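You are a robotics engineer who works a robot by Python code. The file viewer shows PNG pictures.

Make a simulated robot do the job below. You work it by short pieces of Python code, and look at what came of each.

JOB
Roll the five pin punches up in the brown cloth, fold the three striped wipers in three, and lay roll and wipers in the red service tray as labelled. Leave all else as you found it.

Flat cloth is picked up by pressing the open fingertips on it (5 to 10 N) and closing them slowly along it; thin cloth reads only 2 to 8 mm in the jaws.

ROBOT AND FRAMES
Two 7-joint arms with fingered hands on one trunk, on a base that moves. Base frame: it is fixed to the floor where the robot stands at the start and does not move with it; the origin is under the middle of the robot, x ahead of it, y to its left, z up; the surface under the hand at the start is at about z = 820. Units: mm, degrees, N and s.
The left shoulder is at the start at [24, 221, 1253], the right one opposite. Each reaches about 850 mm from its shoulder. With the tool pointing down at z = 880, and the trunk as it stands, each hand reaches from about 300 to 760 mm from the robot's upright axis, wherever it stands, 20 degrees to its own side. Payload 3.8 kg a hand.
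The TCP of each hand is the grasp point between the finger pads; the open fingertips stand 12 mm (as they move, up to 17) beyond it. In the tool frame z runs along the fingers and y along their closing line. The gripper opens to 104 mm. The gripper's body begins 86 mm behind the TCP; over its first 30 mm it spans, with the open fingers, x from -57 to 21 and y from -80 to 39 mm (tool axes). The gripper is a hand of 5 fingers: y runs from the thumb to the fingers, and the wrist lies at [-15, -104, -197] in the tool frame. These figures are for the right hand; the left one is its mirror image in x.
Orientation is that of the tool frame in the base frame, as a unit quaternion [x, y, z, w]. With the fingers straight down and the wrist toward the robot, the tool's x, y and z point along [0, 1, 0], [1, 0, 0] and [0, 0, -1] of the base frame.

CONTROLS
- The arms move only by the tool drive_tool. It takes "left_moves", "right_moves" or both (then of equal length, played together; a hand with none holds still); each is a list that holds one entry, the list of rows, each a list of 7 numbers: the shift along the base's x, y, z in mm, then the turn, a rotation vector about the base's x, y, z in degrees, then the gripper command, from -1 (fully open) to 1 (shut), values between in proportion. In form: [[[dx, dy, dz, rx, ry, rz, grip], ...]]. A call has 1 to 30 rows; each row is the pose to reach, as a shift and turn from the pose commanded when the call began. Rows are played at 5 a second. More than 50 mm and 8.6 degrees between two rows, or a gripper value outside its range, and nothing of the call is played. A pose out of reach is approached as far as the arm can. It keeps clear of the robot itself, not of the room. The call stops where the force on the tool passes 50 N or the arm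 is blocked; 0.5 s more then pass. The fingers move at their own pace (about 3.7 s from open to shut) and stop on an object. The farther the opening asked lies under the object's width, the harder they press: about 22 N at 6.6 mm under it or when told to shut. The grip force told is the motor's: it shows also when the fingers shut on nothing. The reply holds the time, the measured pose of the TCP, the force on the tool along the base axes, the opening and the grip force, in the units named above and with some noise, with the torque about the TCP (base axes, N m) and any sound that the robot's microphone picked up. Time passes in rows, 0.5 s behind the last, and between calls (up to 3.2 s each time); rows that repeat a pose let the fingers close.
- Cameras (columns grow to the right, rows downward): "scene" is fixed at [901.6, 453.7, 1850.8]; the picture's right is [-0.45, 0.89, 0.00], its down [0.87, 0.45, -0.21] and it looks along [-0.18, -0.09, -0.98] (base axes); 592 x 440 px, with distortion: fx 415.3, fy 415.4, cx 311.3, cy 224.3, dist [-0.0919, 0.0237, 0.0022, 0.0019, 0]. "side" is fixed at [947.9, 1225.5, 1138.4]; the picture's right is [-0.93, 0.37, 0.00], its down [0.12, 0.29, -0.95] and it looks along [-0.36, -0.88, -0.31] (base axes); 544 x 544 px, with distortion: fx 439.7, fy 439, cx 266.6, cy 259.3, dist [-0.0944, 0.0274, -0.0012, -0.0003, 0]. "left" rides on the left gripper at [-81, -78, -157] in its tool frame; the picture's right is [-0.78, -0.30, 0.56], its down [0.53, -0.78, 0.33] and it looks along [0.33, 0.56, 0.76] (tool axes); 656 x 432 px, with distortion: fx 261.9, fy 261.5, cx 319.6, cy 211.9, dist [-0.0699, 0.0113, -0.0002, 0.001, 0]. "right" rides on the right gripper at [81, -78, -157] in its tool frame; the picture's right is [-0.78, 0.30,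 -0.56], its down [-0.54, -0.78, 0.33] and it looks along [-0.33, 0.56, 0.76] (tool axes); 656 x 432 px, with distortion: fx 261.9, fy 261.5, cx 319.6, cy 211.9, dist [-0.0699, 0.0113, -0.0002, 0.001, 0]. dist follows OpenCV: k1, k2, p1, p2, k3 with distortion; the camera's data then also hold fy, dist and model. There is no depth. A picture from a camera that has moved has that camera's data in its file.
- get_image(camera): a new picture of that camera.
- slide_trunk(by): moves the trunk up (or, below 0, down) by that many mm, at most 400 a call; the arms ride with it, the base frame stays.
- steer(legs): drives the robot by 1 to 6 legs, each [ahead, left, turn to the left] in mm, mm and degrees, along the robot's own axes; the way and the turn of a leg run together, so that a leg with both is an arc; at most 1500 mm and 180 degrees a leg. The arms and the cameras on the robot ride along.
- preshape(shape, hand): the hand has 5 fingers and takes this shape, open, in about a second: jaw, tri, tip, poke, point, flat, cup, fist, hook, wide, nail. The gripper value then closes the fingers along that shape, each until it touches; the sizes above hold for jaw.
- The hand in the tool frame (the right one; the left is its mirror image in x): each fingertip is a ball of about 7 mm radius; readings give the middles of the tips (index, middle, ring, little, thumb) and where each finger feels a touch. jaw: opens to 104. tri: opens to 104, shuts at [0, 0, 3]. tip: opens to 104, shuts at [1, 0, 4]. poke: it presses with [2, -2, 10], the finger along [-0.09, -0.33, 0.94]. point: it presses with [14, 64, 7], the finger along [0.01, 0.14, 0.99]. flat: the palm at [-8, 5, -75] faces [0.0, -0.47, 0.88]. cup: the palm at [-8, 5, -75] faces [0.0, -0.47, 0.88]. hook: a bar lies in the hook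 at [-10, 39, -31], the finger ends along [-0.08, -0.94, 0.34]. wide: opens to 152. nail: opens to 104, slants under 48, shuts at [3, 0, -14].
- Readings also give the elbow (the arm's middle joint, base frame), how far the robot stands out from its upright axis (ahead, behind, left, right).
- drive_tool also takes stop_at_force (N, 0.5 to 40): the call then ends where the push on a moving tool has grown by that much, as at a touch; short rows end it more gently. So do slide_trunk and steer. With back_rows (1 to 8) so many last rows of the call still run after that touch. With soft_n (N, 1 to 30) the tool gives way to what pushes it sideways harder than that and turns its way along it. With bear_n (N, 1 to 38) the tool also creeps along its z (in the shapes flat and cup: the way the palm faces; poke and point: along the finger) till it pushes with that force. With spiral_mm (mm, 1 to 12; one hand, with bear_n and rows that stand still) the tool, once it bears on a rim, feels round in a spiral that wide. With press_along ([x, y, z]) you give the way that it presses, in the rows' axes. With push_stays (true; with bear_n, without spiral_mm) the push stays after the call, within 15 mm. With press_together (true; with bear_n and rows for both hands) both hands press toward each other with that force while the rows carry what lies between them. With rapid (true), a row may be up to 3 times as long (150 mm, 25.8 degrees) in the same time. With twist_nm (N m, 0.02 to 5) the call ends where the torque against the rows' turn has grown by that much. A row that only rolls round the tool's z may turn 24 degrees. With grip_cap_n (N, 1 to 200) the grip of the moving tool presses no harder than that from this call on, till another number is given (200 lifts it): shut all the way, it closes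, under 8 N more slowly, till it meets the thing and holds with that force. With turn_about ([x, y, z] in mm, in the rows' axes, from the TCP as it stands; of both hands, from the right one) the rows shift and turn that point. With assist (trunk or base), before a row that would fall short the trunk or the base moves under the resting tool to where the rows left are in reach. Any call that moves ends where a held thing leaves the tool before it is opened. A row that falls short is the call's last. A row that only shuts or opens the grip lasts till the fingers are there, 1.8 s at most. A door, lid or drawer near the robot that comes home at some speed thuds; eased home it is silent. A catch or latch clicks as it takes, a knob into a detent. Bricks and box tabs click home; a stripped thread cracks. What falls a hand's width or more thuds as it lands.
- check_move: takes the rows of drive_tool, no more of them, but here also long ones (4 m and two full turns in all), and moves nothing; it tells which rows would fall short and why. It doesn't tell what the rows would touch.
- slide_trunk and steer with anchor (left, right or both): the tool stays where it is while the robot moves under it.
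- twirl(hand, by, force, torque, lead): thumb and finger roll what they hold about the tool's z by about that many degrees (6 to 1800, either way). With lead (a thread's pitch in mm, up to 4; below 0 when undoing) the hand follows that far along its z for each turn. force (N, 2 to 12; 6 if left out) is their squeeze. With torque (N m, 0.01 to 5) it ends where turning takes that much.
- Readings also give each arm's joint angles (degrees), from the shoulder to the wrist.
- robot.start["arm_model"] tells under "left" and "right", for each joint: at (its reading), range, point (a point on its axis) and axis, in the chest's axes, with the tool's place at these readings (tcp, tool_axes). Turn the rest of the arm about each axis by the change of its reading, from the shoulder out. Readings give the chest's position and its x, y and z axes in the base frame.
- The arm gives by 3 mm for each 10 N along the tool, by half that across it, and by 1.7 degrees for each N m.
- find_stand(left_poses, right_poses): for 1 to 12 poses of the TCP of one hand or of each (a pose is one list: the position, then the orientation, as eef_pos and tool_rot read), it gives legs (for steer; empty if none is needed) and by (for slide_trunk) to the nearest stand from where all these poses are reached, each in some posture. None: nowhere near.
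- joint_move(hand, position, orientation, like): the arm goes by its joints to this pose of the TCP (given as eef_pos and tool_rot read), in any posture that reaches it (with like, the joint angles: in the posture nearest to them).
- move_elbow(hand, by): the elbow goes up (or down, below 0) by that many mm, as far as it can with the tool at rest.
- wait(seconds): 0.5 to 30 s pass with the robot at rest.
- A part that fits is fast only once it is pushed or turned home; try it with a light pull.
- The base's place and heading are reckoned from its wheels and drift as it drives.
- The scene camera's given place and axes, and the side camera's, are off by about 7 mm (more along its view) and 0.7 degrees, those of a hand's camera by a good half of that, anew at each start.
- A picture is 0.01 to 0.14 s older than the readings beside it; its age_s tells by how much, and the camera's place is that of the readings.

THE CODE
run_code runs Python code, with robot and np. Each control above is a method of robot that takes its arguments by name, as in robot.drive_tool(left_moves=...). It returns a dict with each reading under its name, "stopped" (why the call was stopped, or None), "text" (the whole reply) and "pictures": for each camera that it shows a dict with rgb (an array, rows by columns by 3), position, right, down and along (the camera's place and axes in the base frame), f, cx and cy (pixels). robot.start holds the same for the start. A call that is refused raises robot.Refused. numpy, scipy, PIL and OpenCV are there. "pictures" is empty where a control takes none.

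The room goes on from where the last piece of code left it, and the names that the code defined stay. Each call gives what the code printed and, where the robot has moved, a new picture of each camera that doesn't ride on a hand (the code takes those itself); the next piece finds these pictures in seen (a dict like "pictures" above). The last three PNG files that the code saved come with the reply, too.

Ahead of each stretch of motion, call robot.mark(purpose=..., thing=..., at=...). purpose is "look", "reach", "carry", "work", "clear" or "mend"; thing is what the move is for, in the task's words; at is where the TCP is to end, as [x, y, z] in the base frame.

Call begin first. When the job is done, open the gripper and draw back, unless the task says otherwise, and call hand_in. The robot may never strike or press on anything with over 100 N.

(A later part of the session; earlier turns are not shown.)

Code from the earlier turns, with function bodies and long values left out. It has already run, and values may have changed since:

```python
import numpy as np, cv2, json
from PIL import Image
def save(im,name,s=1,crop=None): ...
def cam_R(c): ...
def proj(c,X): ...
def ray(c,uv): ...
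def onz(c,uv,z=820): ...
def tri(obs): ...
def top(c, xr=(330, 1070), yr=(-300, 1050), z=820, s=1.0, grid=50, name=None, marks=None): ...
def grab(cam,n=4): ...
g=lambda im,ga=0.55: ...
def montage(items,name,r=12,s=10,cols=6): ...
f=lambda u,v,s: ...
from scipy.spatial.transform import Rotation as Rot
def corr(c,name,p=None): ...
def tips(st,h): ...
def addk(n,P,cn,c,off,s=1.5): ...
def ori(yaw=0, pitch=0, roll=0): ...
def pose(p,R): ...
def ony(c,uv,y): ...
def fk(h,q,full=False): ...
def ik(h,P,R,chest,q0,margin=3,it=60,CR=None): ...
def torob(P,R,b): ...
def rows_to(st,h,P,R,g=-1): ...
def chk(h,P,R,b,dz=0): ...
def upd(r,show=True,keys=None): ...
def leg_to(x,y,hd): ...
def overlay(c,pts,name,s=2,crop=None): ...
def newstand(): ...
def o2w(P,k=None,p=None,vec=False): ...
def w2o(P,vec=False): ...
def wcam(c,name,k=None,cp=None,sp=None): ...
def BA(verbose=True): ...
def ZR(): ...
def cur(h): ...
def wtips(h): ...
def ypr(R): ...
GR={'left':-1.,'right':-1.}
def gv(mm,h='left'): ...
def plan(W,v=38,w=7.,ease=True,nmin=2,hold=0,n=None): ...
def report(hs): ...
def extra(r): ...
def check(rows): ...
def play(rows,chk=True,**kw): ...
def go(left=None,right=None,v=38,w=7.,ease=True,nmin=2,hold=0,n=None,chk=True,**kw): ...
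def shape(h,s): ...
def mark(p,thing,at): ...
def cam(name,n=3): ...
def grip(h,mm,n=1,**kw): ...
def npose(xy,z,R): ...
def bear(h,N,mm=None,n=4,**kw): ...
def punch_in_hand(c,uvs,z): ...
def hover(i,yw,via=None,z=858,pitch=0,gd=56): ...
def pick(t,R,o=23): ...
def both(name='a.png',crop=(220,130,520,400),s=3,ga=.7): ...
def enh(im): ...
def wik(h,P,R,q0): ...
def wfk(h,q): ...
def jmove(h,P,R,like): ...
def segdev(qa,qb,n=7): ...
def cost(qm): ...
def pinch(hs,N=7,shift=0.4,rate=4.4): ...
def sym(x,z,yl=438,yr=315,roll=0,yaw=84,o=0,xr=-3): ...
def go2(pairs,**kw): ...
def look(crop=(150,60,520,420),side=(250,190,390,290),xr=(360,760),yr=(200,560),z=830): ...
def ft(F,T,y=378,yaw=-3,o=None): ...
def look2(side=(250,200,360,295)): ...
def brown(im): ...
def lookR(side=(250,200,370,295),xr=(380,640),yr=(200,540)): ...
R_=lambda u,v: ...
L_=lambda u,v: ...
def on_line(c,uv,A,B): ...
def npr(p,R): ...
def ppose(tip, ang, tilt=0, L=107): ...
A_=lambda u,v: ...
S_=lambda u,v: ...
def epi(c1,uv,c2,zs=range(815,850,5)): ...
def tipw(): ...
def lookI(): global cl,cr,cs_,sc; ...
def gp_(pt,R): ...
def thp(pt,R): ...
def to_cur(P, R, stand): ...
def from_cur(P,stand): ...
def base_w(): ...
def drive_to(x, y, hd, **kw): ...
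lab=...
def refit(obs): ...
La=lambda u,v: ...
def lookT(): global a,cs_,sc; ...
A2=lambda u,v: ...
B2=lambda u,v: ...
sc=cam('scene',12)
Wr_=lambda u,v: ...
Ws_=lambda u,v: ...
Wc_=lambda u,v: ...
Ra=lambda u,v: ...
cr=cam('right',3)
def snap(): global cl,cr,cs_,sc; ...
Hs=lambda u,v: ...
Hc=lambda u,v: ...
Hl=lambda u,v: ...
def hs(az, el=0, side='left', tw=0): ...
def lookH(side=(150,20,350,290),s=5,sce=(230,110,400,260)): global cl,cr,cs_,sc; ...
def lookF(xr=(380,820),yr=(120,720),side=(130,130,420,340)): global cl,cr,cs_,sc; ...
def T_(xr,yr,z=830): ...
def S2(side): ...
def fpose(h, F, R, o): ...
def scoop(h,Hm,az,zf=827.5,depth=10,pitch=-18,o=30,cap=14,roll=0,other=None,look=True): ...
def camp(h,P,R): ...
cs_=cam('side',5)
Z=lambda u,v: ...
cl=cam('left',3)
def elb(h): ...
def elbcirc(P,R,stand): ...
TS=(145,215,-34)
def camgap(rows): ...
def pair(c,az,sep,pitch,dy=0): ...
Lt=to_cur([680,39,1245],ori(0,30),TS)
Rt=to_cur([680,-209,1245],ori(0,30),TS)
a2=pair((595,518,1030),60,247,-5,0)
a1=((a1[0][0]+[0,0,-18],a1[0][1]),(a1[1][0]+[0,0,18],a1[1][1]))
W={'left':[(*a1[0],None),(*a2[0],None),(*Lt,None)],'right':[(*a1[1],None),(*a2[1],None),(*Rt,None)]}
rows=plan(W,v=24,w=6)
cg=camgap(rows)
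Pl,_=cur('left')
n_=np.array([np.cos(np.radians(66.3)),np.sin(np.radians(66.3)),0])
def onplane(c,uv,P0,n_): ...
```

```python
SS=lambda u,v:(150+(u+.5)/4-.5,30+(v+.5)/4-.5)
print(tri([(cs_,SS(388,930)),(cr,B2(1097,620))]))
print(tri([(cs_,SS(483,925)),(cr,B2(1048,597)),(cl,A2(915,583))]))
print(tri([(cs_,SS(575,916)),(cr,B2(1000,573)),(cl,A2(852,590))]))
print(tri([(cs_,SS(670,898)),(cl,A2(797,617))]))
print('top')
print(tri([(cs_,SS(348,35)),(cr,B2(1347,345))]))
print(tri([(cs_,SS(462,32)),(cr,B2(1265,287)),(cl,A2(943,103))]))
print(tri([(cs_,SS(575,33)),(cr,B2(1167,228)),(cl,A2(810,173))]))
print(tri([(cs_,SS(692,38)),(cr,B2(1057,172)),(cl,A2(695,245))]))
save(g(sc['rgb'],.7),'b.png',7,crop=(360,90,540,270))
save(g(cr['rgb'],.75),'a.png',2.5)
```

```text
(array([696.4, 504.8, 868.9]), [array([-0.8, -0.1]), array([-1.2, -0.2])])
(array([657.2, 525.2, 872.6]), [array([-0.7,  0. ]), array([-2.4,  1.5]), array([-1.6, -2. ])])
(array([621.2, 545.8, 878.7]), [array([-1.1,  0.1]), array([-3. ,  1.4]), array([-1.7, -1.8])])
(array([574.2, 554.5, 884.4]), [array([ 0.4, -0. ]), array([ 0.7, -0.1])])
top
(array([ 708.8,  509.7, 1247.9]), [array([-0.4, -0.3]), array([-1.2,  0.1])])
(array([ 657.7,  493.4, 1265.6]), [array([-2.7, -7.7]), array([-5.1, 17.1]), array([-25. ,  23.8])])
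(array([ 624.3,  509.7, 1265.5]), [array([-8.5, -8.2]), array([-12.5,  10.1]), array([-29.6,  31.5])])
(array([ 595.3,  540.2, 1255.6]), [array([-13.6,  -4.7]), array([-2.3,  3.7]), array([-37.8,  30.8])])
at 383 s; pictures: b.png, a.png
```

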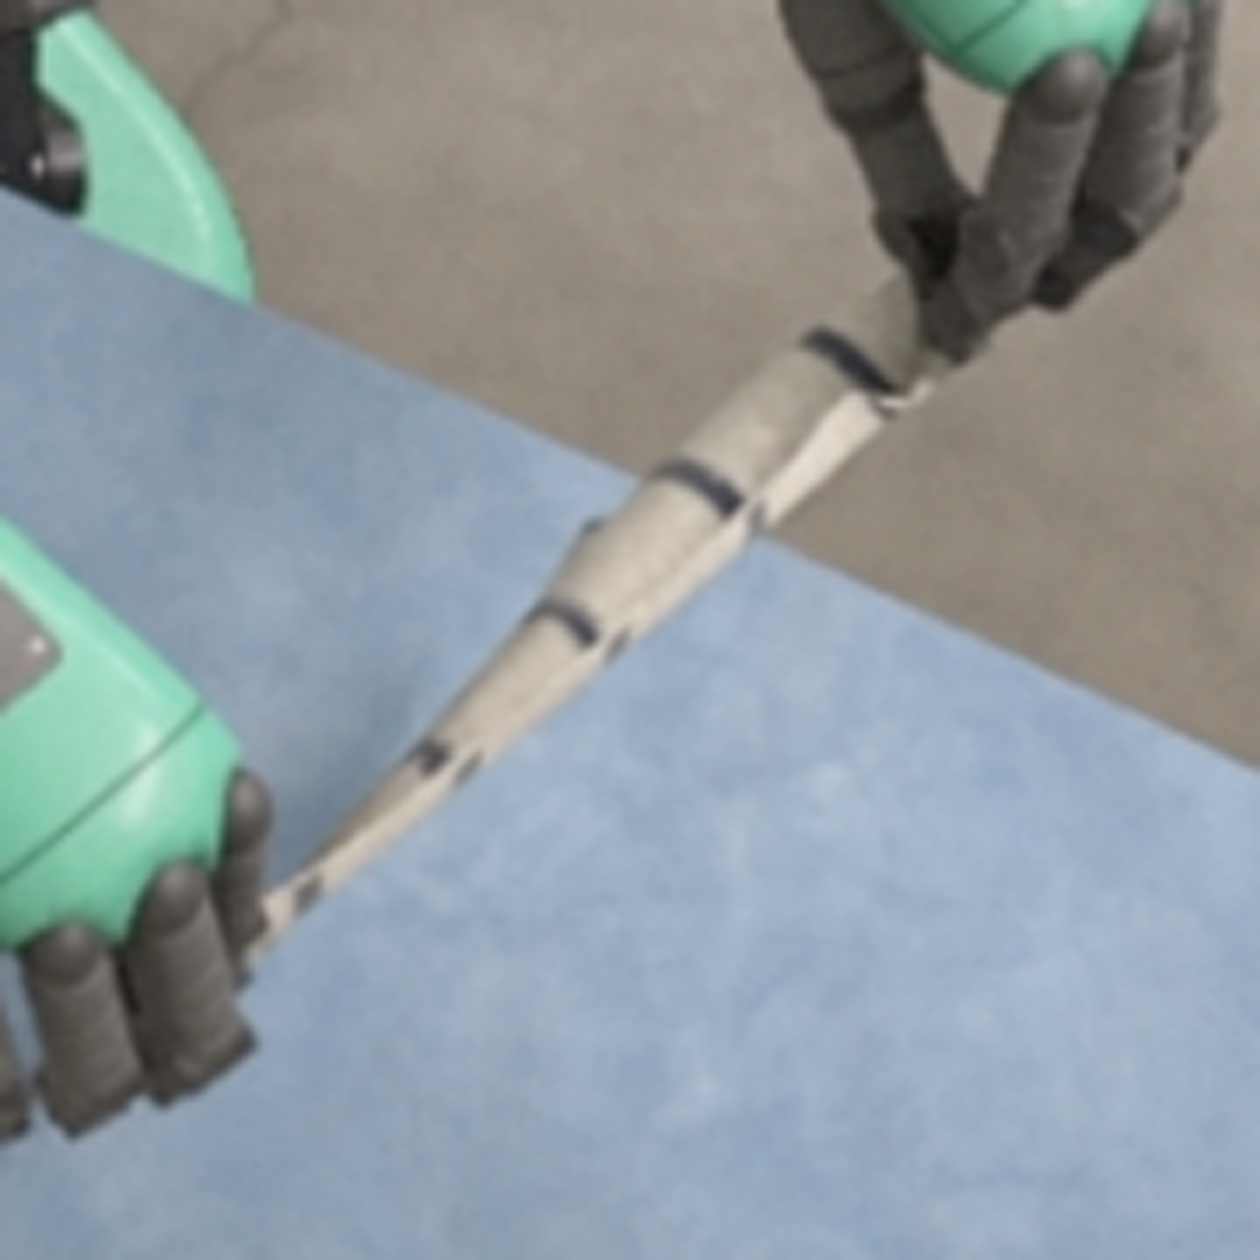

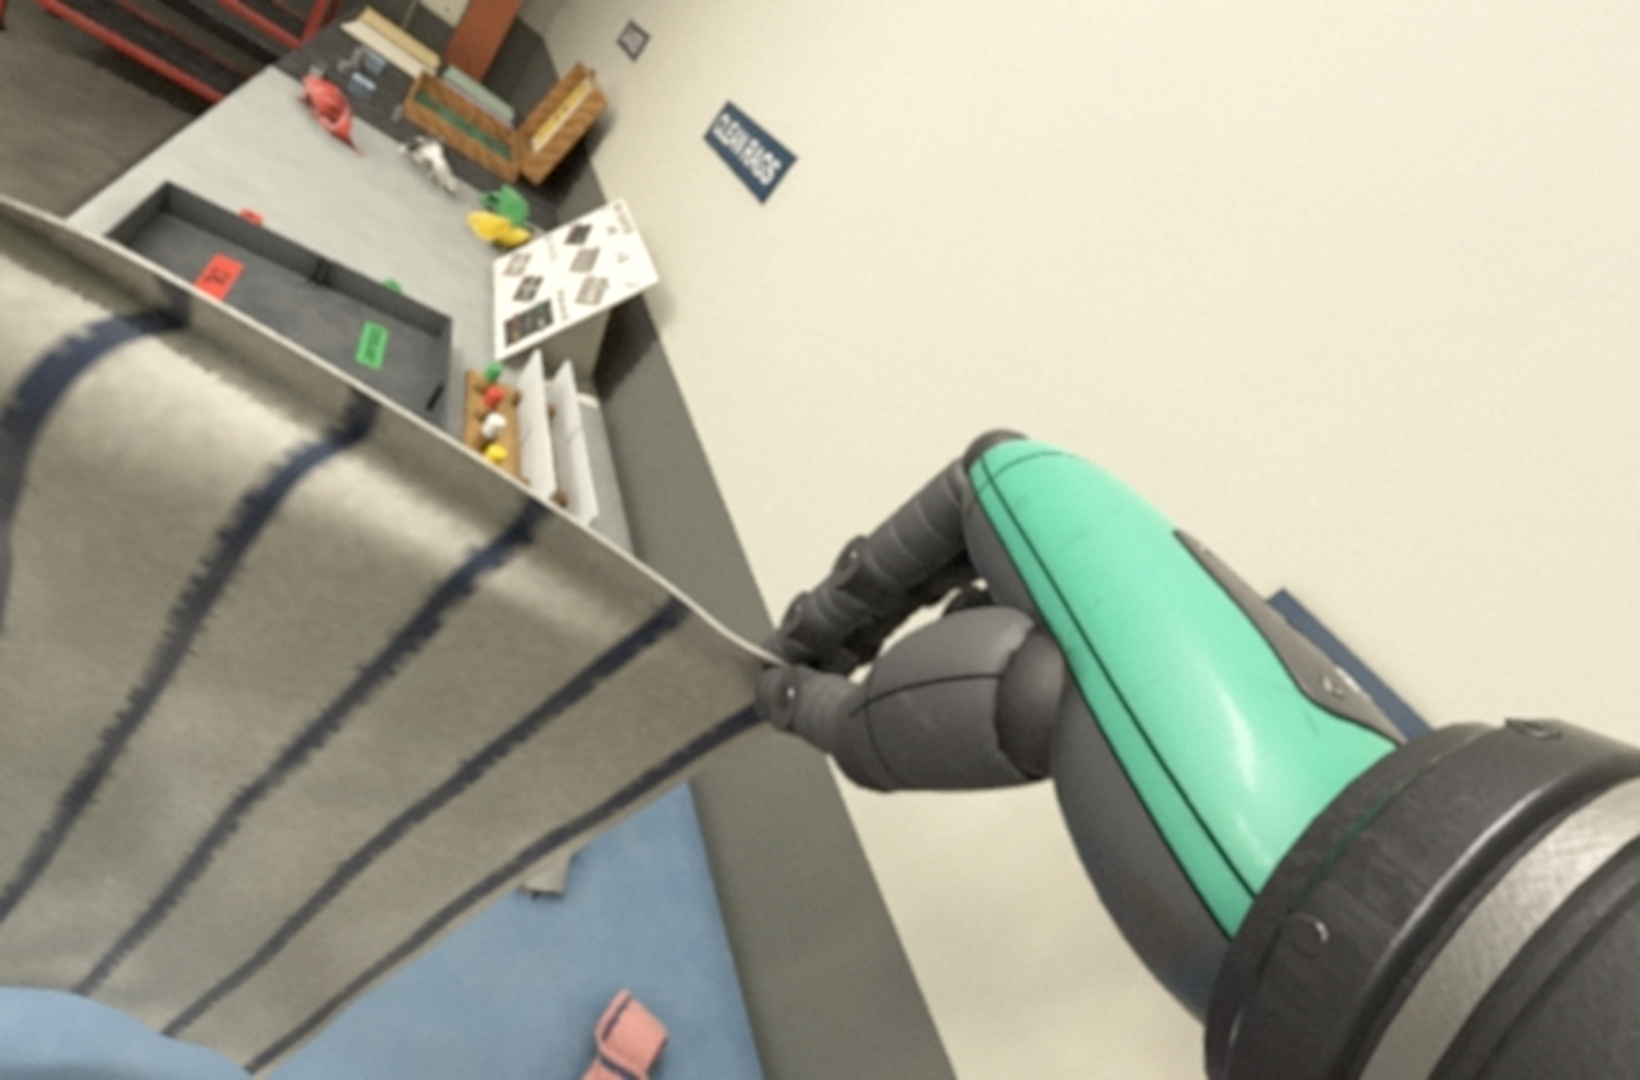

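```python
print(tri([(cs_,SS(940,840)),(sc,(360+595.5/7-.5,90+522.5/7-.5))]))
from scipy.optimize import minimize
def simfold(path,L=385,Lg=22,mu=0.6,N=70,th=3.5,floor=lambda x:0*x,keep=6,walls=None,step=5,release=True):
    # path: list of (x,z,pitch); z above floor. quasi-static heavy elastica with lagged friction
    l=L/N; B=Lg**3; kc=400.; 
    path=np.array(path,float); s=np.r_[0,np.cumsum(np.linalg.norm(np.diff(path[:,:2],axis=0),axis=1))]
    ss=np.linspace(0,s[-1],int(s[-1]/step)+1); PP=np.c_[[np.interp(ss,s,path[:,k]) for k in range(3)]].T
    t=np.full(N,-np.pi/2)
    I,J_=np.triu_indices(N+1,3)
    def pos(t,p0): return np.r_[[p0],p0+l*np.cumsum(np.c_[np.cos(t),np.sin(t)],0)]
    prev=pos(t,PP[0,:2]); fn=np.zeros(N+1); cp=(np.zeros(0,int),np.zeros(0,int),np.zeros(0)); out=[]
    D=max(th,l*1.05)
    def solve(t,p0,t0,prev,fn,cp,free=False):
        d0=np.linalg.norm(prev[I]-prev[J_],axis=1); m=d0<25; Ii,Jj=I[m],J_[m]
        def E(v,ret=False):
            t=v[:N]; p=pos(t,p0+(v[N:]*20 if free else 0))
            dt=np.diff(np.r_[t[0] if free else t0,t]); e=B*(dt**2).sum()/(2*l); gt=B/l*(dt-np.r_[dt[1:],0])
            G=np.zeros_like(p); e+=l*p[:,1].sum(); G[:,1]+=l
            pen=np.maximum(floor(p[:,0])-p[:,1],0); e+=.5*kc*(pen**2).sum(); G[:,1]-=kc*pen
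            G[:,0]+=kc*pen*(floor(p[:,0]+.5)-floor(p[:,0]-.5))
            if walls:
                for xw,sg,hw in walls:
                    pw=np.maximum(sg*(p[:,0]-xw),0)*(prev[:,1]<hw)*(sg*(prev[:,0]-xw)<2); e+=.5*kc*(pw**2).sum(); G[:,0]+=kc*pw*sg
            dx=p[:,0]-prev[:,0]; r=np.sqrt(dx*dx+.01); e+=(mu*fn*r).sum(); G[:,0]+=mu*fn*dx/r
            d=p[Ii]-p[Jj]; dn=np.linalg.norm(d,axis=1); pn=np.maximum(D-dn,0); e+=.5*kc*(pn**2).sum(); f=(-kc*pn/dn)[:,None]*d
            np.add.at(G,Ii,f); np.add.at(G,Jj,-f)
            if len(cp[0]):
                dx=(p[cp[0],0]-prev[cp[0],0])-(p[cp[1],0]-prev[cp[1],0]); r=np.sqrt(dx*dx+.01); e+=(.5*mu*cp[2]*r).sum(); f=.5*mu*cp[2]*dx/r
                np.add.at(G[:,0],cp[0],f); np.add.at(G[:,0],cp[1],-f)
            e+=.5*.02*((p-prev)**2).sum(); G+=.02*(p-prev)
            if ret: k=pn>0; return p,kc*pen,(Ii[k],Jj[k],kc*pn[k])
            S=np.cumsum(G[::-1],0)[::-1]; gt=gt+l*(-np.sin(t)*S[1:,0]+np.cos(t)*S[1:,1])
            return e,(np.r_[gt,S[0]*20] if free else gt)
        r=minimize(E,np.r_[t,0,0] if free else t,jac=True,method='L-BFGS-B',options=dict(maxiter=500,maxcor=30))
        return (r.x[:N],)+E(r.x,True)
    for k,(x,z,pt) in enumerate(PP):
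        for _ in range(6 if k==0 else 1):
            t,prev,fn,cp=solve(t,np.array([x,z]),np.radians(-90+pt),prev,fn,cp)
        if k%keep==0 or k==len(PP)-1: out.append(prev)
    if release:
        for _ in range(12): t,prev,fn,cp=solve(t,prev[0],0,prev,fn,cp,True)
        out.append(prev)
    return out
def drawsim(outs,name,xr=(-200,100),zr=(-10,200),s=2):
    ims=[]
    for out in outs:
        im=np.full((int((zr[1]-zr[0])*s),int((xr[1]-xr[0])*s),3),255,np.uint8)
        for x in range(xr[0],xr[1],50): cv2.line(im,(int((x-xr[0])*s),0),(int((x-xr[0])*s),im.shape[0]),(220,220,220),1)
        for k,p in enumerate(out):
            q=np.c_[(p[:,0]-xr[0])*s,(zr[1]-p[:,1])*s].astype(np.int32)
            cv2.polylines(im,[q],False,(255,0,0) if k==len(out)-1 else (90,90,255),2 if k==len(out)-1 else 1,cv2.LINE_AA)
        ims.append(im)
    Image.fromarray(np.hstack(ims)).save(name)
def foldinfo(p,L=385):
    x=p[::-1,0]; N=len(x)-1; a=np.argmin(x[:int(N*.55)]); b=a+np.argmax(x[a:int(N*.9)])
    return 'hem %.0f | fold1 x %.0f at s %.0f | fold2 x %.0f at s %.0f | end %.0f | H %.0f'%(x[0],x[a],a*L/N,x[b],b*L/N,x[-1],p[:,1].max())
import time
t0=time.time()
path=[(0,392,30),(-5,380,30),(-60,345,30),(-115,270,30),(-105,235,30),(0,140,30),(0,115,30),(-110,35,45)]
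o=simfold(path); print(time.time()-t0,foldinfo(o[-1])); drawsim([o],'a.png',s=3)
```

```text
(array([441.8, 581.5, 906.8]), [array([ 2.1, -0.9]), array([-1.5,  1.1])])
3.0678658485412598 hem -20 | fold1 x -138 at s 154 | fold2 x -27 at s 280 | end -114 | H 39
at 383 s; pictures: a.png
```

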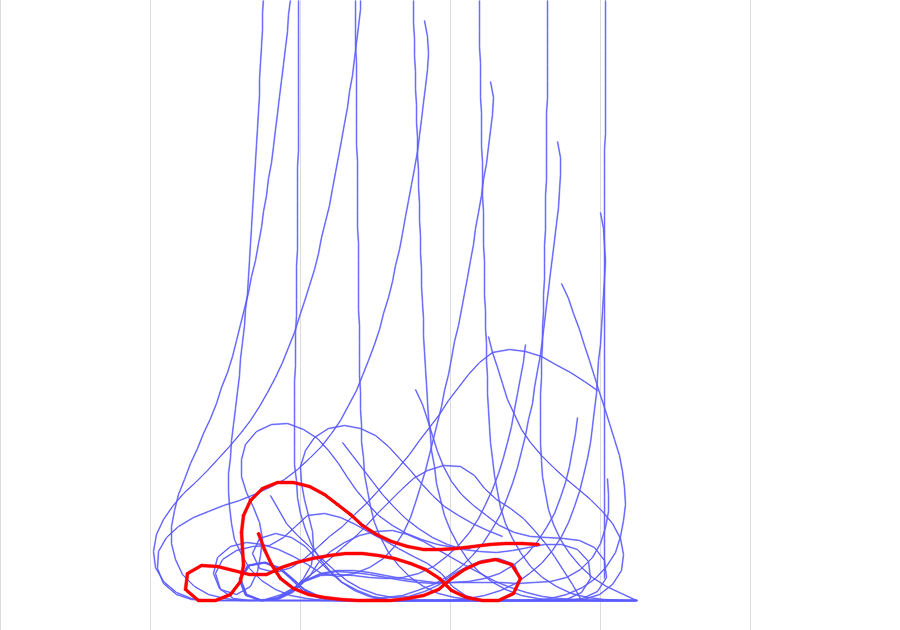

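```python
def simfold(path,L=385,Lg=22,mu=0.6,N=64,floor=None,keep=12,walls=None,step=2.5,release=True,its=14,x0off=0):
    l=L/N; B=Lg**3; ks=3e4; kc=1500.; D=4.0
    path=np.array(path,float); s=np.r_[0,np.cumsum(np.linalg.norm(np.diff(path[:,:2],axis=0),axis=1))]
    ss=np.linspace(0,s[-1],int(s[-1]/step)+1); PP=np.array([np.interp(ss,s,path[:,k]) for k in range(3)]).T
    p=np.c_[PP[0,0]+np.linspace(0,x0off,N+1),PP[0,1]-l*np.arange(N+1)]; n=2*(N+1); ar=np.arange(N)
    I,J_=np.meshgrid(np.arange(N+1),ar,indexing='ij'); m=(I-J_>2)|(J_-I>1); I=I[m];J_=J_[m]
    def add(H,G,idx,Jm,r,k):
        kk=np.broadcast_to(k,r.shape)
        np.add.at(G,idx,(kk*r)[:,None]*Jm); np.add.at(H,(idx[:,:,None],idx[:,None,:]),kk[:,None,None]*Jm[:,:,None]*Jm[:,None,:])
    def stepf(p,tgt,its):
        prev=p.copy(); d0=np.linalg.norm(p[I]-p[J_],axis=1); mm=d0<16; Ii,Jj=I[mm],J_[mm]
        for it in range(its):
            H=np.eye(n)*.15; G=(.03*(p-prev)).ravel(); G[1::2]+=l
            e=np.diff(p,axis=0); le=np.linalg.norm(e,axis=1); u=e/le[:,None]; nr=np.c_[-u[:,1],u[:,0]]
            idx=np.c_[2*ar,2*ar+1,2*ar+2,2*ar+3]
            add(H,G,idx,np.c_[-u,u],le-l,ks); add(H,G,idx,np.c_[-nr,nr],0*le,np.minimum(np.maximum(ks*(le-l),0),500)/l)
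            an=np.arctan2(u[:-1,0]*u[1:,1]-u[:-1,1]*u[1:,0],(u[:-1]*u[1:]).sum(1)); a=nr[:-1]/l; b=nr[1:]/l; k=ar[:-1]
            add(H,G,2*k[:,None]+np.arange(6),np.c_[a,-a-b,b],an,B/l)
            if tgt is not None:
                add(H,G,np.array([[0],[1]]),np.ones((2,1)),p[0]-tgt[:2],1e4)
                add(H,G,idx[:1],np.c_[-nr[:1],nr[:1]]/l,np.array([np.arctan2(u[0,1],u[0,0])-np.radians(tgt[2]-90)]),B/l*.5)
            fl=floor(p[:,0]) if floor else 0*p[:,0]; sl=(floor(p[:,0]+.5)-floor(p[:,0]-.5)) if floor else fl
            c=np.nonzero(p[:,1]<fl+.02)[0]
            if len(c):
                pen=(p[:,1]-fl)[c]; add(H,G,np.c_[2*c,2*c+1],np.c_[-sl[c],np.ones(len(c))],pen,200.)
                dx=(p-prev)[c,0]; add(H,G,2*c[:,None],np.ones((len(c),1)),dx,mu*200*np.maximum(-pen,0)/np.sqrt(dx*dx+.003))
            for xw,sg,hw in walls or []:
                c=np.nonzero((sg*(p[:,0]-xw)>0)&(p[:,1]<hw)&(sg*(prev[:,0]-xw)<2))[0]
                if len(c): add(H,G,2*c[:,None],np.ones((len(c),1)),p[c,0]-xw,300.)
            w=np.clip(((p[Ii]-p[Jj])*u[Jj]).sum(1)/le[Jj],0,1); d=p[Ii]-p[Jj]-w[:,None]*e[Jj]; dn=np.linalg.norm(d,axis=1); c=dn<D
            if c.any():
                i,j,w=Ii[c],Jj[c],w[c][:,None]; nn=d[c]/dn[c][:,None]; idx=np.c_[2*i,2*i+1,2*j,2*j+1,2*j+2,2*j+3]
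                add(H,G,idx,np.c_[nn,-nn*(1-w),-nn*w],dn[c]-D,100.)
                tt=np.c_[-nn[:,1],nn[:,0]]; Jm=np.c_[tt,-tt*(1-w),-tt*w]; dx=(Jm*(p-prev).ravel()[idx]).sum(1)
                add(H,G,idx,Jm,dx,mu*100*(D-dn[c])/np.sqrt(dx*dx+.003))
            dp=-np.linalg.solve(H,G).reshape(-1,2); mx=np.abs(dp).max(); p=p+dp*min(1,1.0/mx)
            if mx<.03: break
        return p
    out=[]
    for k,tg in enumerate(PP):
        for _ in range(8 if k==0 else 1): p=stepf(p,tg,its)
        if k%keep==0 or k==len(PP)-1: out.append(p)
    if release:
        for _ in range(12): p=stepf(p,None,its)
        out.append(p)
    return out
t0=time.time()
path=[(0,392,30),(-5,380,30),(-60,345,30),(-115,270,30),(-105,235,30),(0,140,30),(0,115,30),(-110,35,45)]
o=simfold(path); print(time.time()-t0,foldinfo(o[-1])); drawsim([o],'a.png',s=3)
```

```text
0.7679755687713623 hem 1 | fold1 x -131 at s 138 | fold2 x -12 at s 271 | end -117 | H 24
at 383 s; pictures: a.png
```

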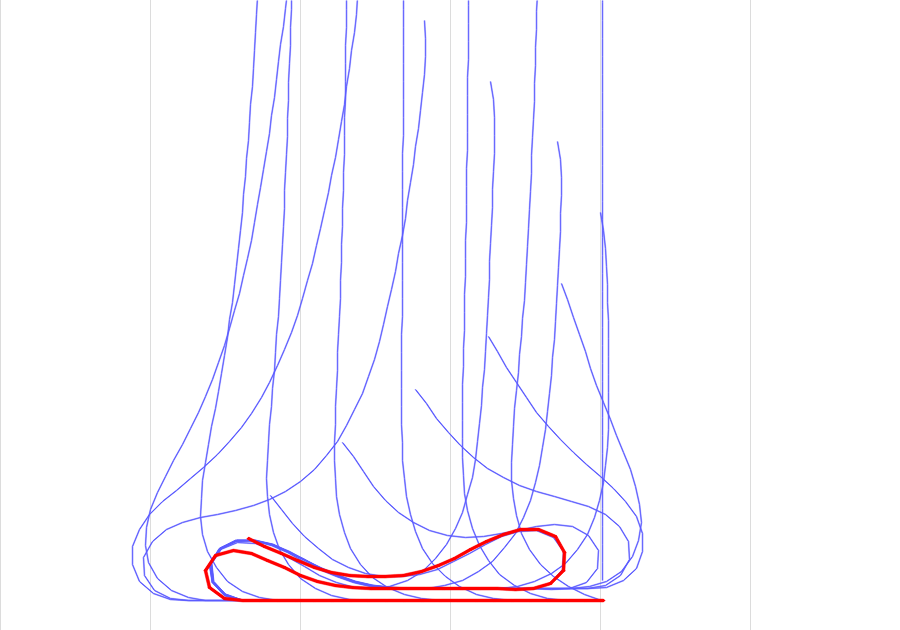

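```python
def zpath(L,a=0,b=0,c=0,ze=45):
    T=L/3
    return [(0,L+8,30),(-6,L-4,30),(-55,L-38,30),(-(T-22+a),L-(T-12+a),30),(-(T-35+a),L-(T+22+a),30),(-8+b,T+22-a*0+c,30),(-8+b,T-2+c,30),(-60,T-42,30),(-(T-12),ze,30)]
for kw in [dict(),dict(b=10),dict(b=10,c=8),dict(b=15,c=0)]:
    outs=[]
    for Lg in (20,27,33):
        o=simfold(zpath(385,**kw),Lg=Lg); outs.append(o); print(kw,Lg,foldinfo(o[-1]),' held:',foldinfo(o[-2]))
    if kw==dict(b=10): drawsim(outs,'a.png',xr=(-170,50),s=2.6)
```

```text
{} 20 hem -0 | fold1 x -130 at s 132 | fold2 x -15 at s 259 | end -131 | H 22  held: hem -0 | fold1 x -129 at s 132 | fold2 x -15 at s 259 | end -116 | H 45
{} 27 hem 1 | fold1 x -128 at s 132 | fold2 x -13 at s 265 | end -126 | H 29  held: hem 1 | fold1 x -126 at s 132 | fold2 x -13 at s 265 | end -116 | H 45
{} 33 hem 2 | fold1 x -129 at s 138 | fold2 x -16 at s 271 | end -120 | H 38  held: hem 2 | fold1 x -128 at s 138 | fold2 x -16 at s 271 | end -116 | H 45
{'b': 10} 20 hem -0 | fold1 x -128 at s 132 | fold2 x -12 at s 259 | end -131 | H 22  held: hem -0 | fold1 x -126 at s 132 | fold2 x -12 at s 259 | end -116 | H 45
{'b': 10} 27 hem 1 | fold1 x -124 at s 132 | fold2 x -9 at s 259 | end -125 | H 29  held: hem 1 | fold1 x -122 at s 132 | fold2 x -9 at s 259 | end -116 | H 45
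{'b': 10} 33 hem 2 | fold1 x -122 at s 132 | fold2 x -10 at s 265 | end -121 | H 38  held: hem 2 | fold1 x -121 at s 132 | fold2 x -9 at s 265 | end -116 | H 45
{'b': 10, 'c': 8} 20 hem -0 | fold1 x -125 at s 126 | fold2 x -10 at s 253 | end -131 | H 22  held: hem -0 | fold1 x -124 at s 126 | fold2 x -10 at s 253 | end -116 | H 45
{'b': 10, 'c': 8} 27 hem 1 | fold1 x -121 at s 126 | fold2 x -5 at s 259 | end -125 | H 29  held: hem 1 | fold1 x -119 at s 126 | fold2 x -6 at s 259 | end -116 | H 45
{'b': 10, 'c': 8} 33 hem 2 | fold1 x -120 at s 126 | fold2 x -8 at s 259 | end -121 | H 38  held: hem 2 | fold1 x -119 at s 126 | fold2 x -7 at s 259 | end -116 | H 45
{'b': 15, 'c': 0} 20 hem -0 | fold1 x -126 at s 132 | fold2 x -11 at s 253 | end -131 | H 22  held: hem -0 | fold1 x -124 at s 126 | fold2 x -11 at s 253 | end -116 | H 45
{'b': 15, 'c': 0} 27 hem 1 | fold1 x -122 at s 126 | fold2 x -7 at s 259 | end -125 | H 29  held: hem 1 | fold1 x -121 at s 126 | fold2 x -7 at s 259 | end -116 | H 45
{'b': 15, 'c': 0} 33 hem 2 | fold1 x -119 at s 126 | fold2 x -6 at s 259 | end -121 | H 38  held: hem 2 | fold1 x -118 at s 126 | fold2 x -6 at s 259 | end -116 | H 45
at 383 s; pictures: a.png
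```

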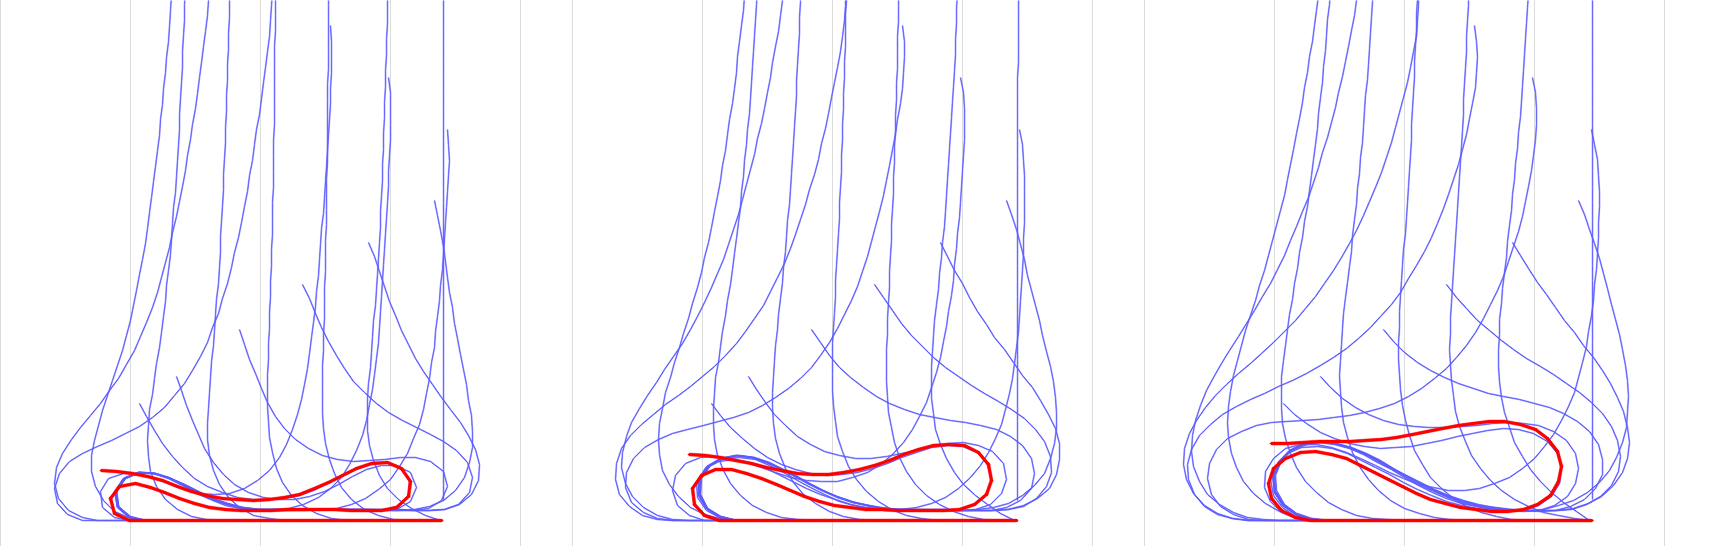

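```python
Lt=to_cur([700,38,1245],ori(0,30),TS); Rt=to_cur([700,-205,1278],ori(0,30),TS)
mark('carry','white wiper',[700,-205,1278])
go(left=[(*Lt,None)],right=[(*Rt,None)],n=6)
c_=cam('side',1); save(g(c_['rgb'],.7),'c.png',4,crop=(150,10,450,300))
```

```text
> left joints allow a turn about the tool's z of: [240.0, -90.0]
  > right joints allow a turn about the tool's z of: [100.0, -50.0]
left W [ 530.4  613.7 1245.7] ypr [66.3 30.1 -0.1] F [3.3, -1.6, 1.2] open 0.0 gf 13.5 q [98, 36, -76, 109, 29, -112, 83] elb [ 177.  627. 1279.]
right W [ 753.3  516.  1278.4] ypr [66.4 30.1 -0.1] F [-2.5, 1.2, -0.8] open 0.0 gf 13.8 q [102, 29, -79, 70, 81, -41, 11] elb [ 579.   42. 1298.]
at 385 s; pictures: scene, side, c.png
```

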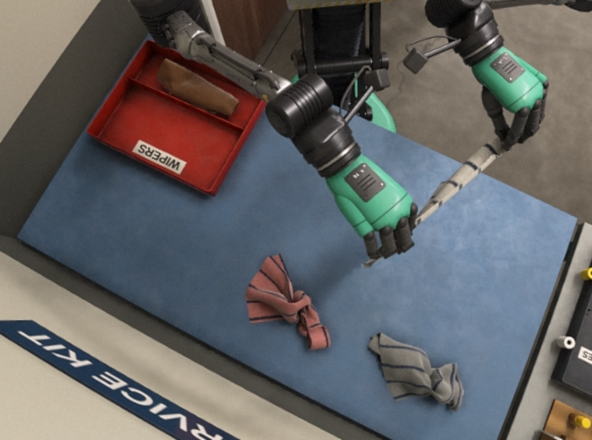

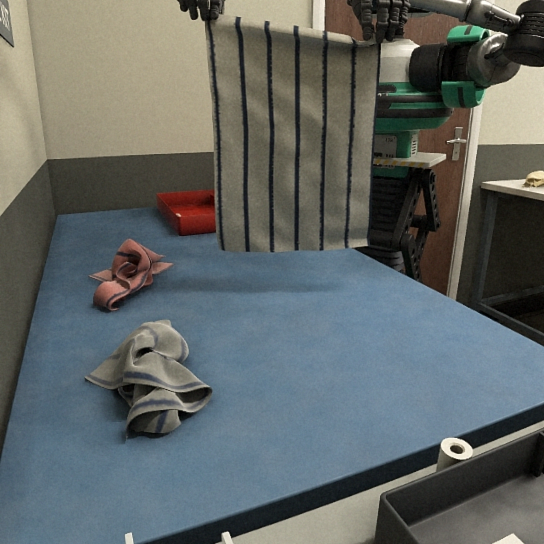

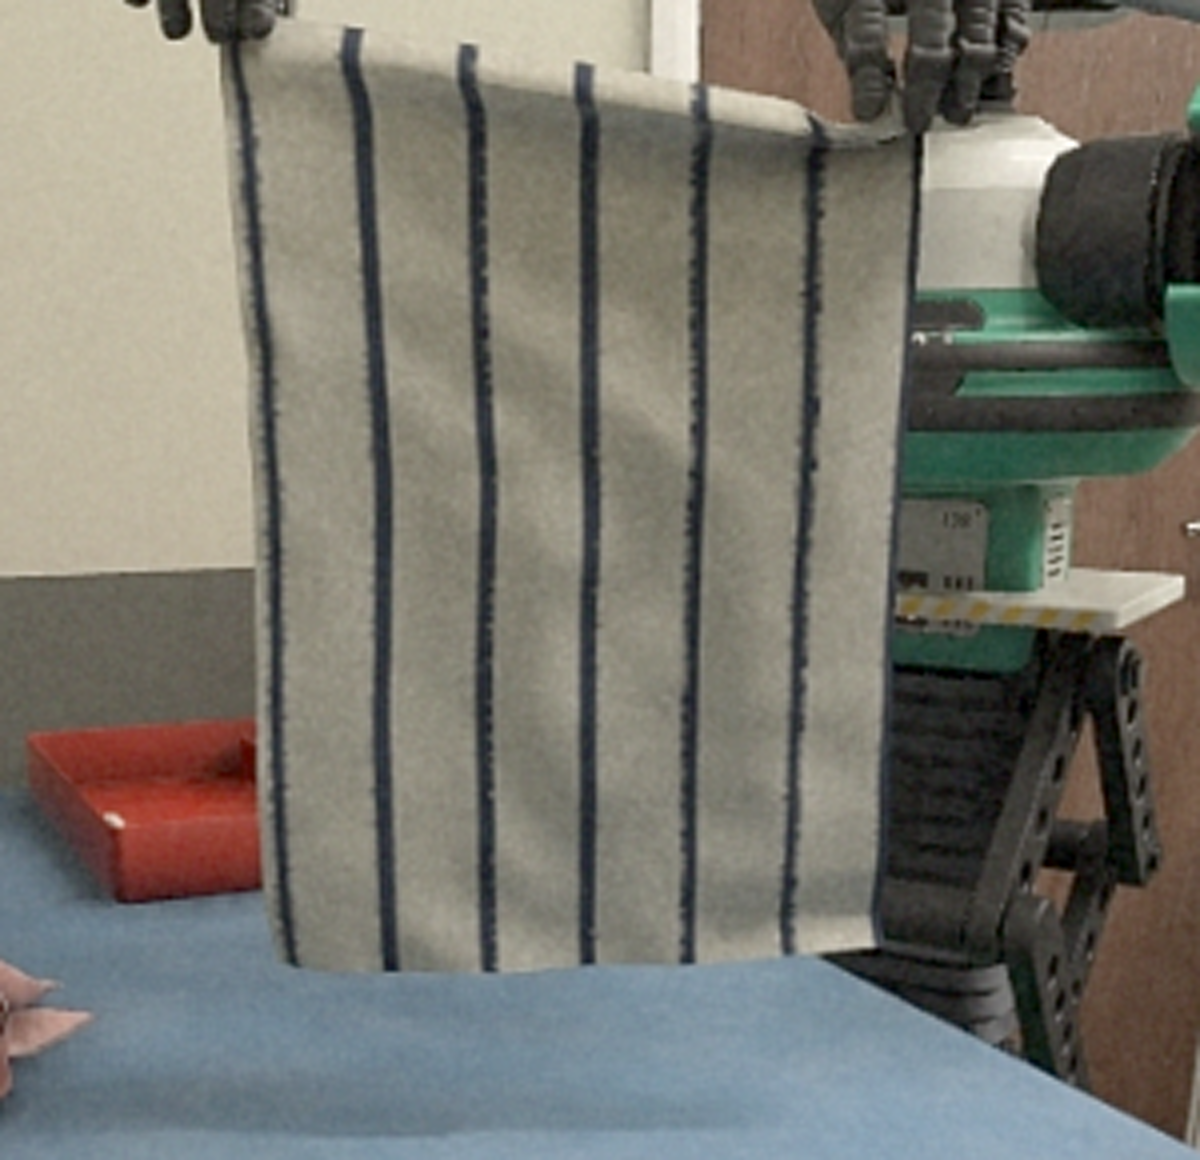

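```python
mark('carry','white wiper',[700,-205,1278])
drive_to(*TS)
snap()
save(np.hstack([g(cl['rgb'],.7),g(cr['rgb'],.7)]),'a.png',1.45)
save(g(cs_['rgb'],.6),'c.png',5,crop=(110,30,330,260))
save(g(sc['rgb'],.7),'b.png',5,crop=(0,0,290,230))
```

```text
[148.2, 205.0, -33.6] [148.3 214.2 -34.6]
left W [ 701.6   34.5 1245. ] ypr [-0.8 30.  -0. ] F [-0.2, -3.1, 1.0] open 0.0 gf 14.3 q [98, 36, -76, 109, 29, -112, 83] elb [ 585.  361. 1278.]
right W [ 698.  -210.3 1277.7] ypr [-1.  30.1  0.1] F [0.2, 1.4, -0.2] open 0.0 gf 14.0 q [102, 29, -79, 70, 81, -41, 11] elb [ 202. -237. 1298.]
at 391 s; pictures: scene, side, a.png, c.png, b.png
```

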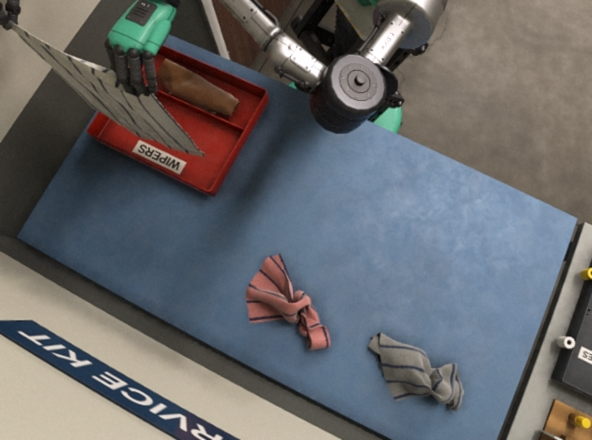

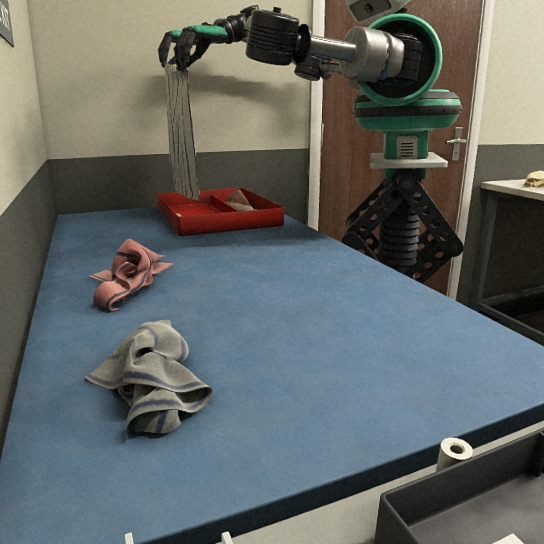

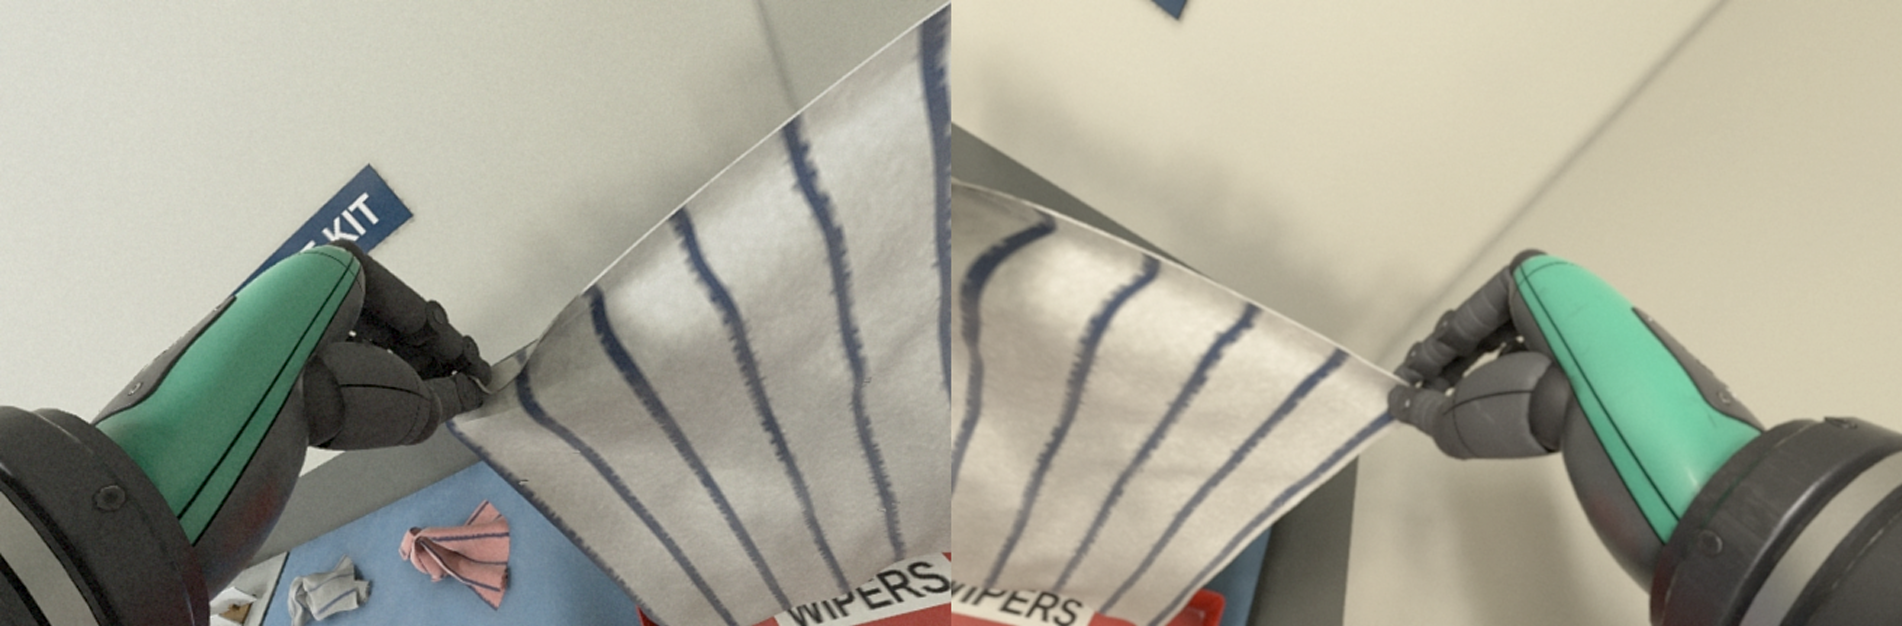

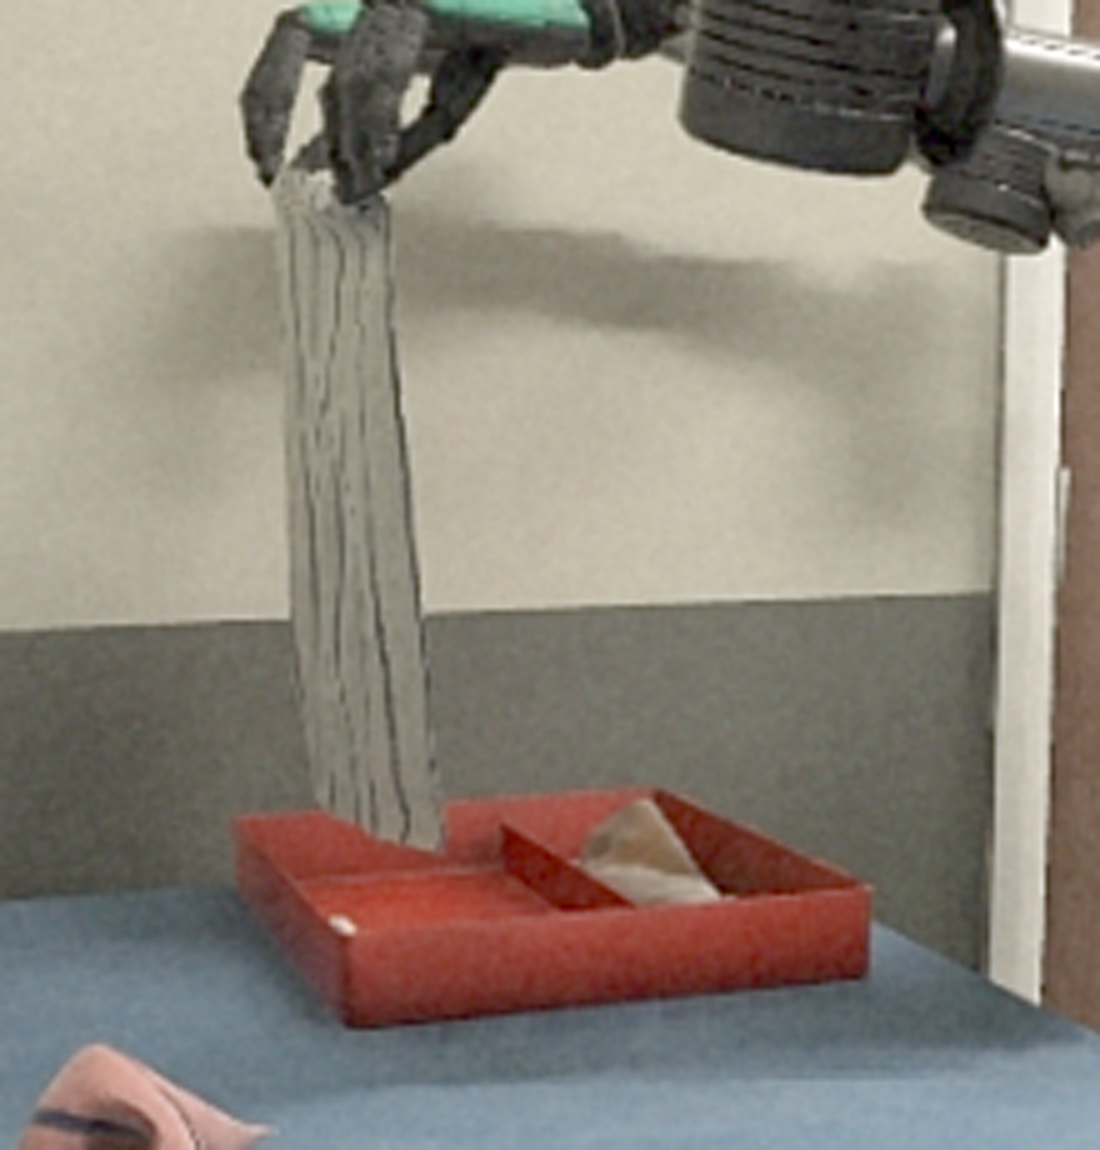

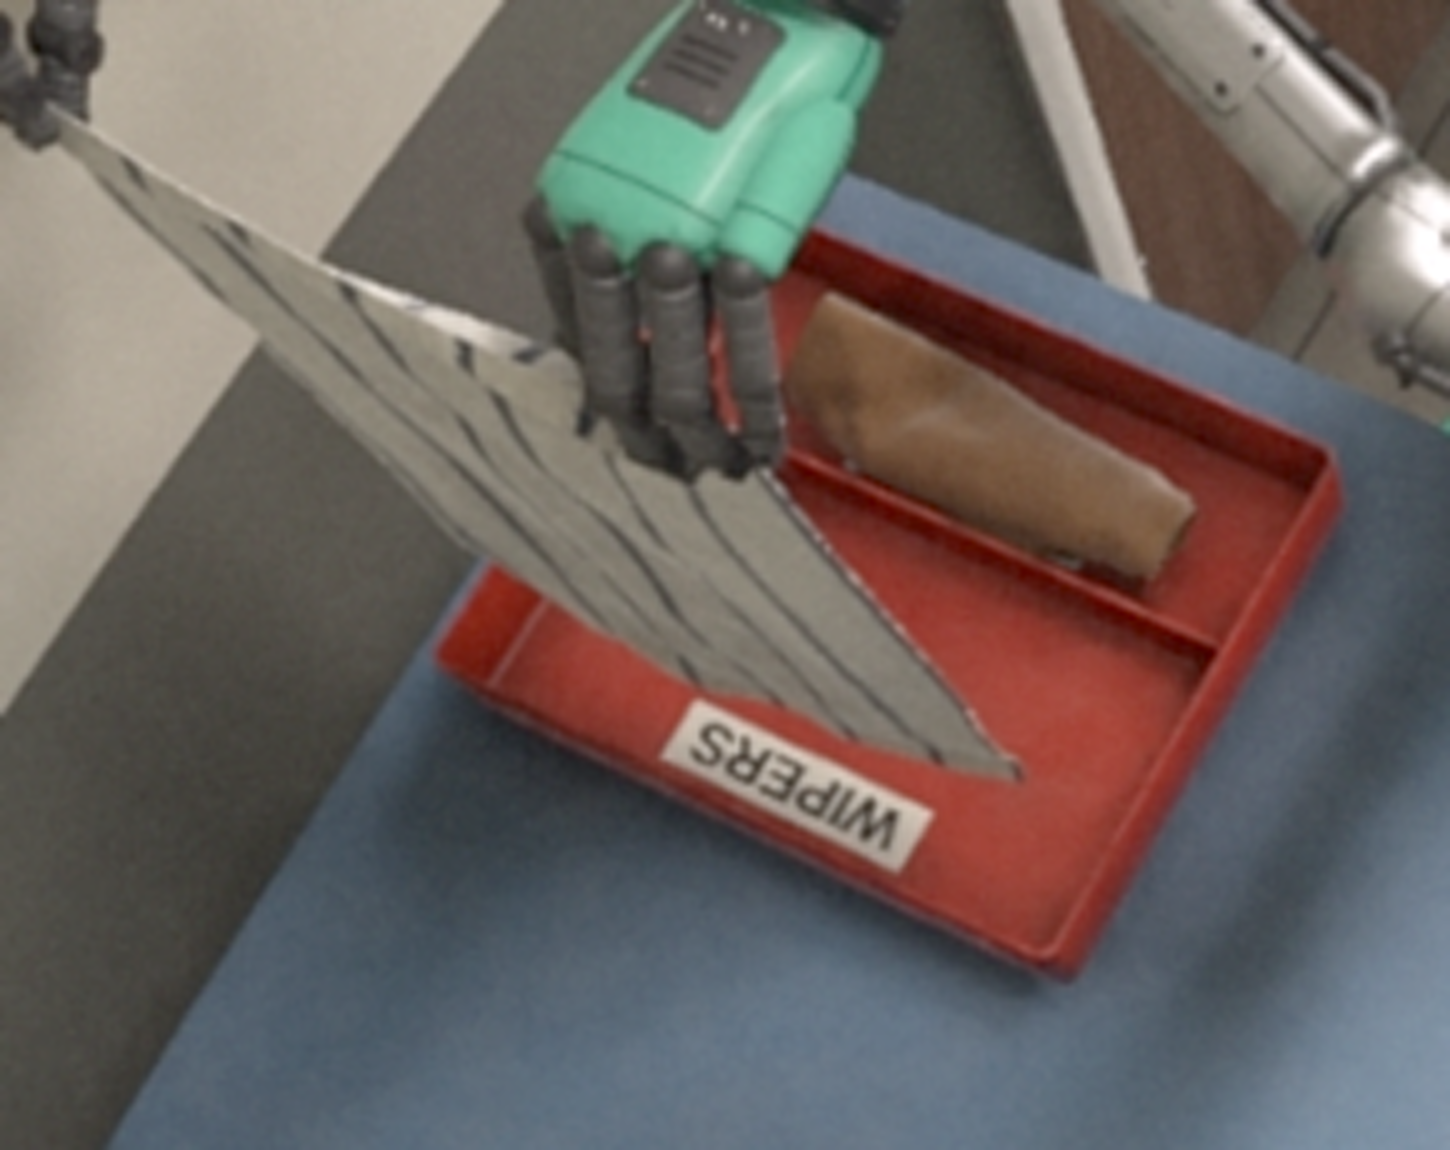

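```python
snap()
pts=dict(lab); pts.update(P1=np.array([978,326.5,818]),P2=np.array([795.8,313.4,818]),tFL=np.array([741,97,872]),tFR=np.array([741,-279,872]))
overlay(dict(cl,rgb=g(cl['rgb'],.7)),pts,'a.png',4.5,crop=(260,320,656,432))
overlay(dict(cr,rgb=g(cr['rgb'],.7)),pts,'b.png',5,crop=(0,320,260,432))
save(g(cs_['rgb'],.6),'c.png',8,crop=(130,120,290,250))
for h in('left','right'):
    print(h,[np.round(proj(cs_,p),1) for p in wtips(h)[[0,4]]],[np.round(proj(sc,p)*5+2,0) for p in wtips(h)[[0,1,2,3,4]]])
```

```text
left [array([178.2,  68.8]), array([181.2,  69.6])] [array([652., 449.]), array([700., 477.]), array([746., 476.]), array([780., 465.]), array([686., 448.])]
right [array([163.3,  64.3]), array([166.8,  66.3])] [array([ 56., 143.]), array([ 33., 120.]), array([-3., 91.]), array([-55.,  44.]), array([ 81., 126.])]
at 391 s; pictures: a.png, b.png, c.png
```

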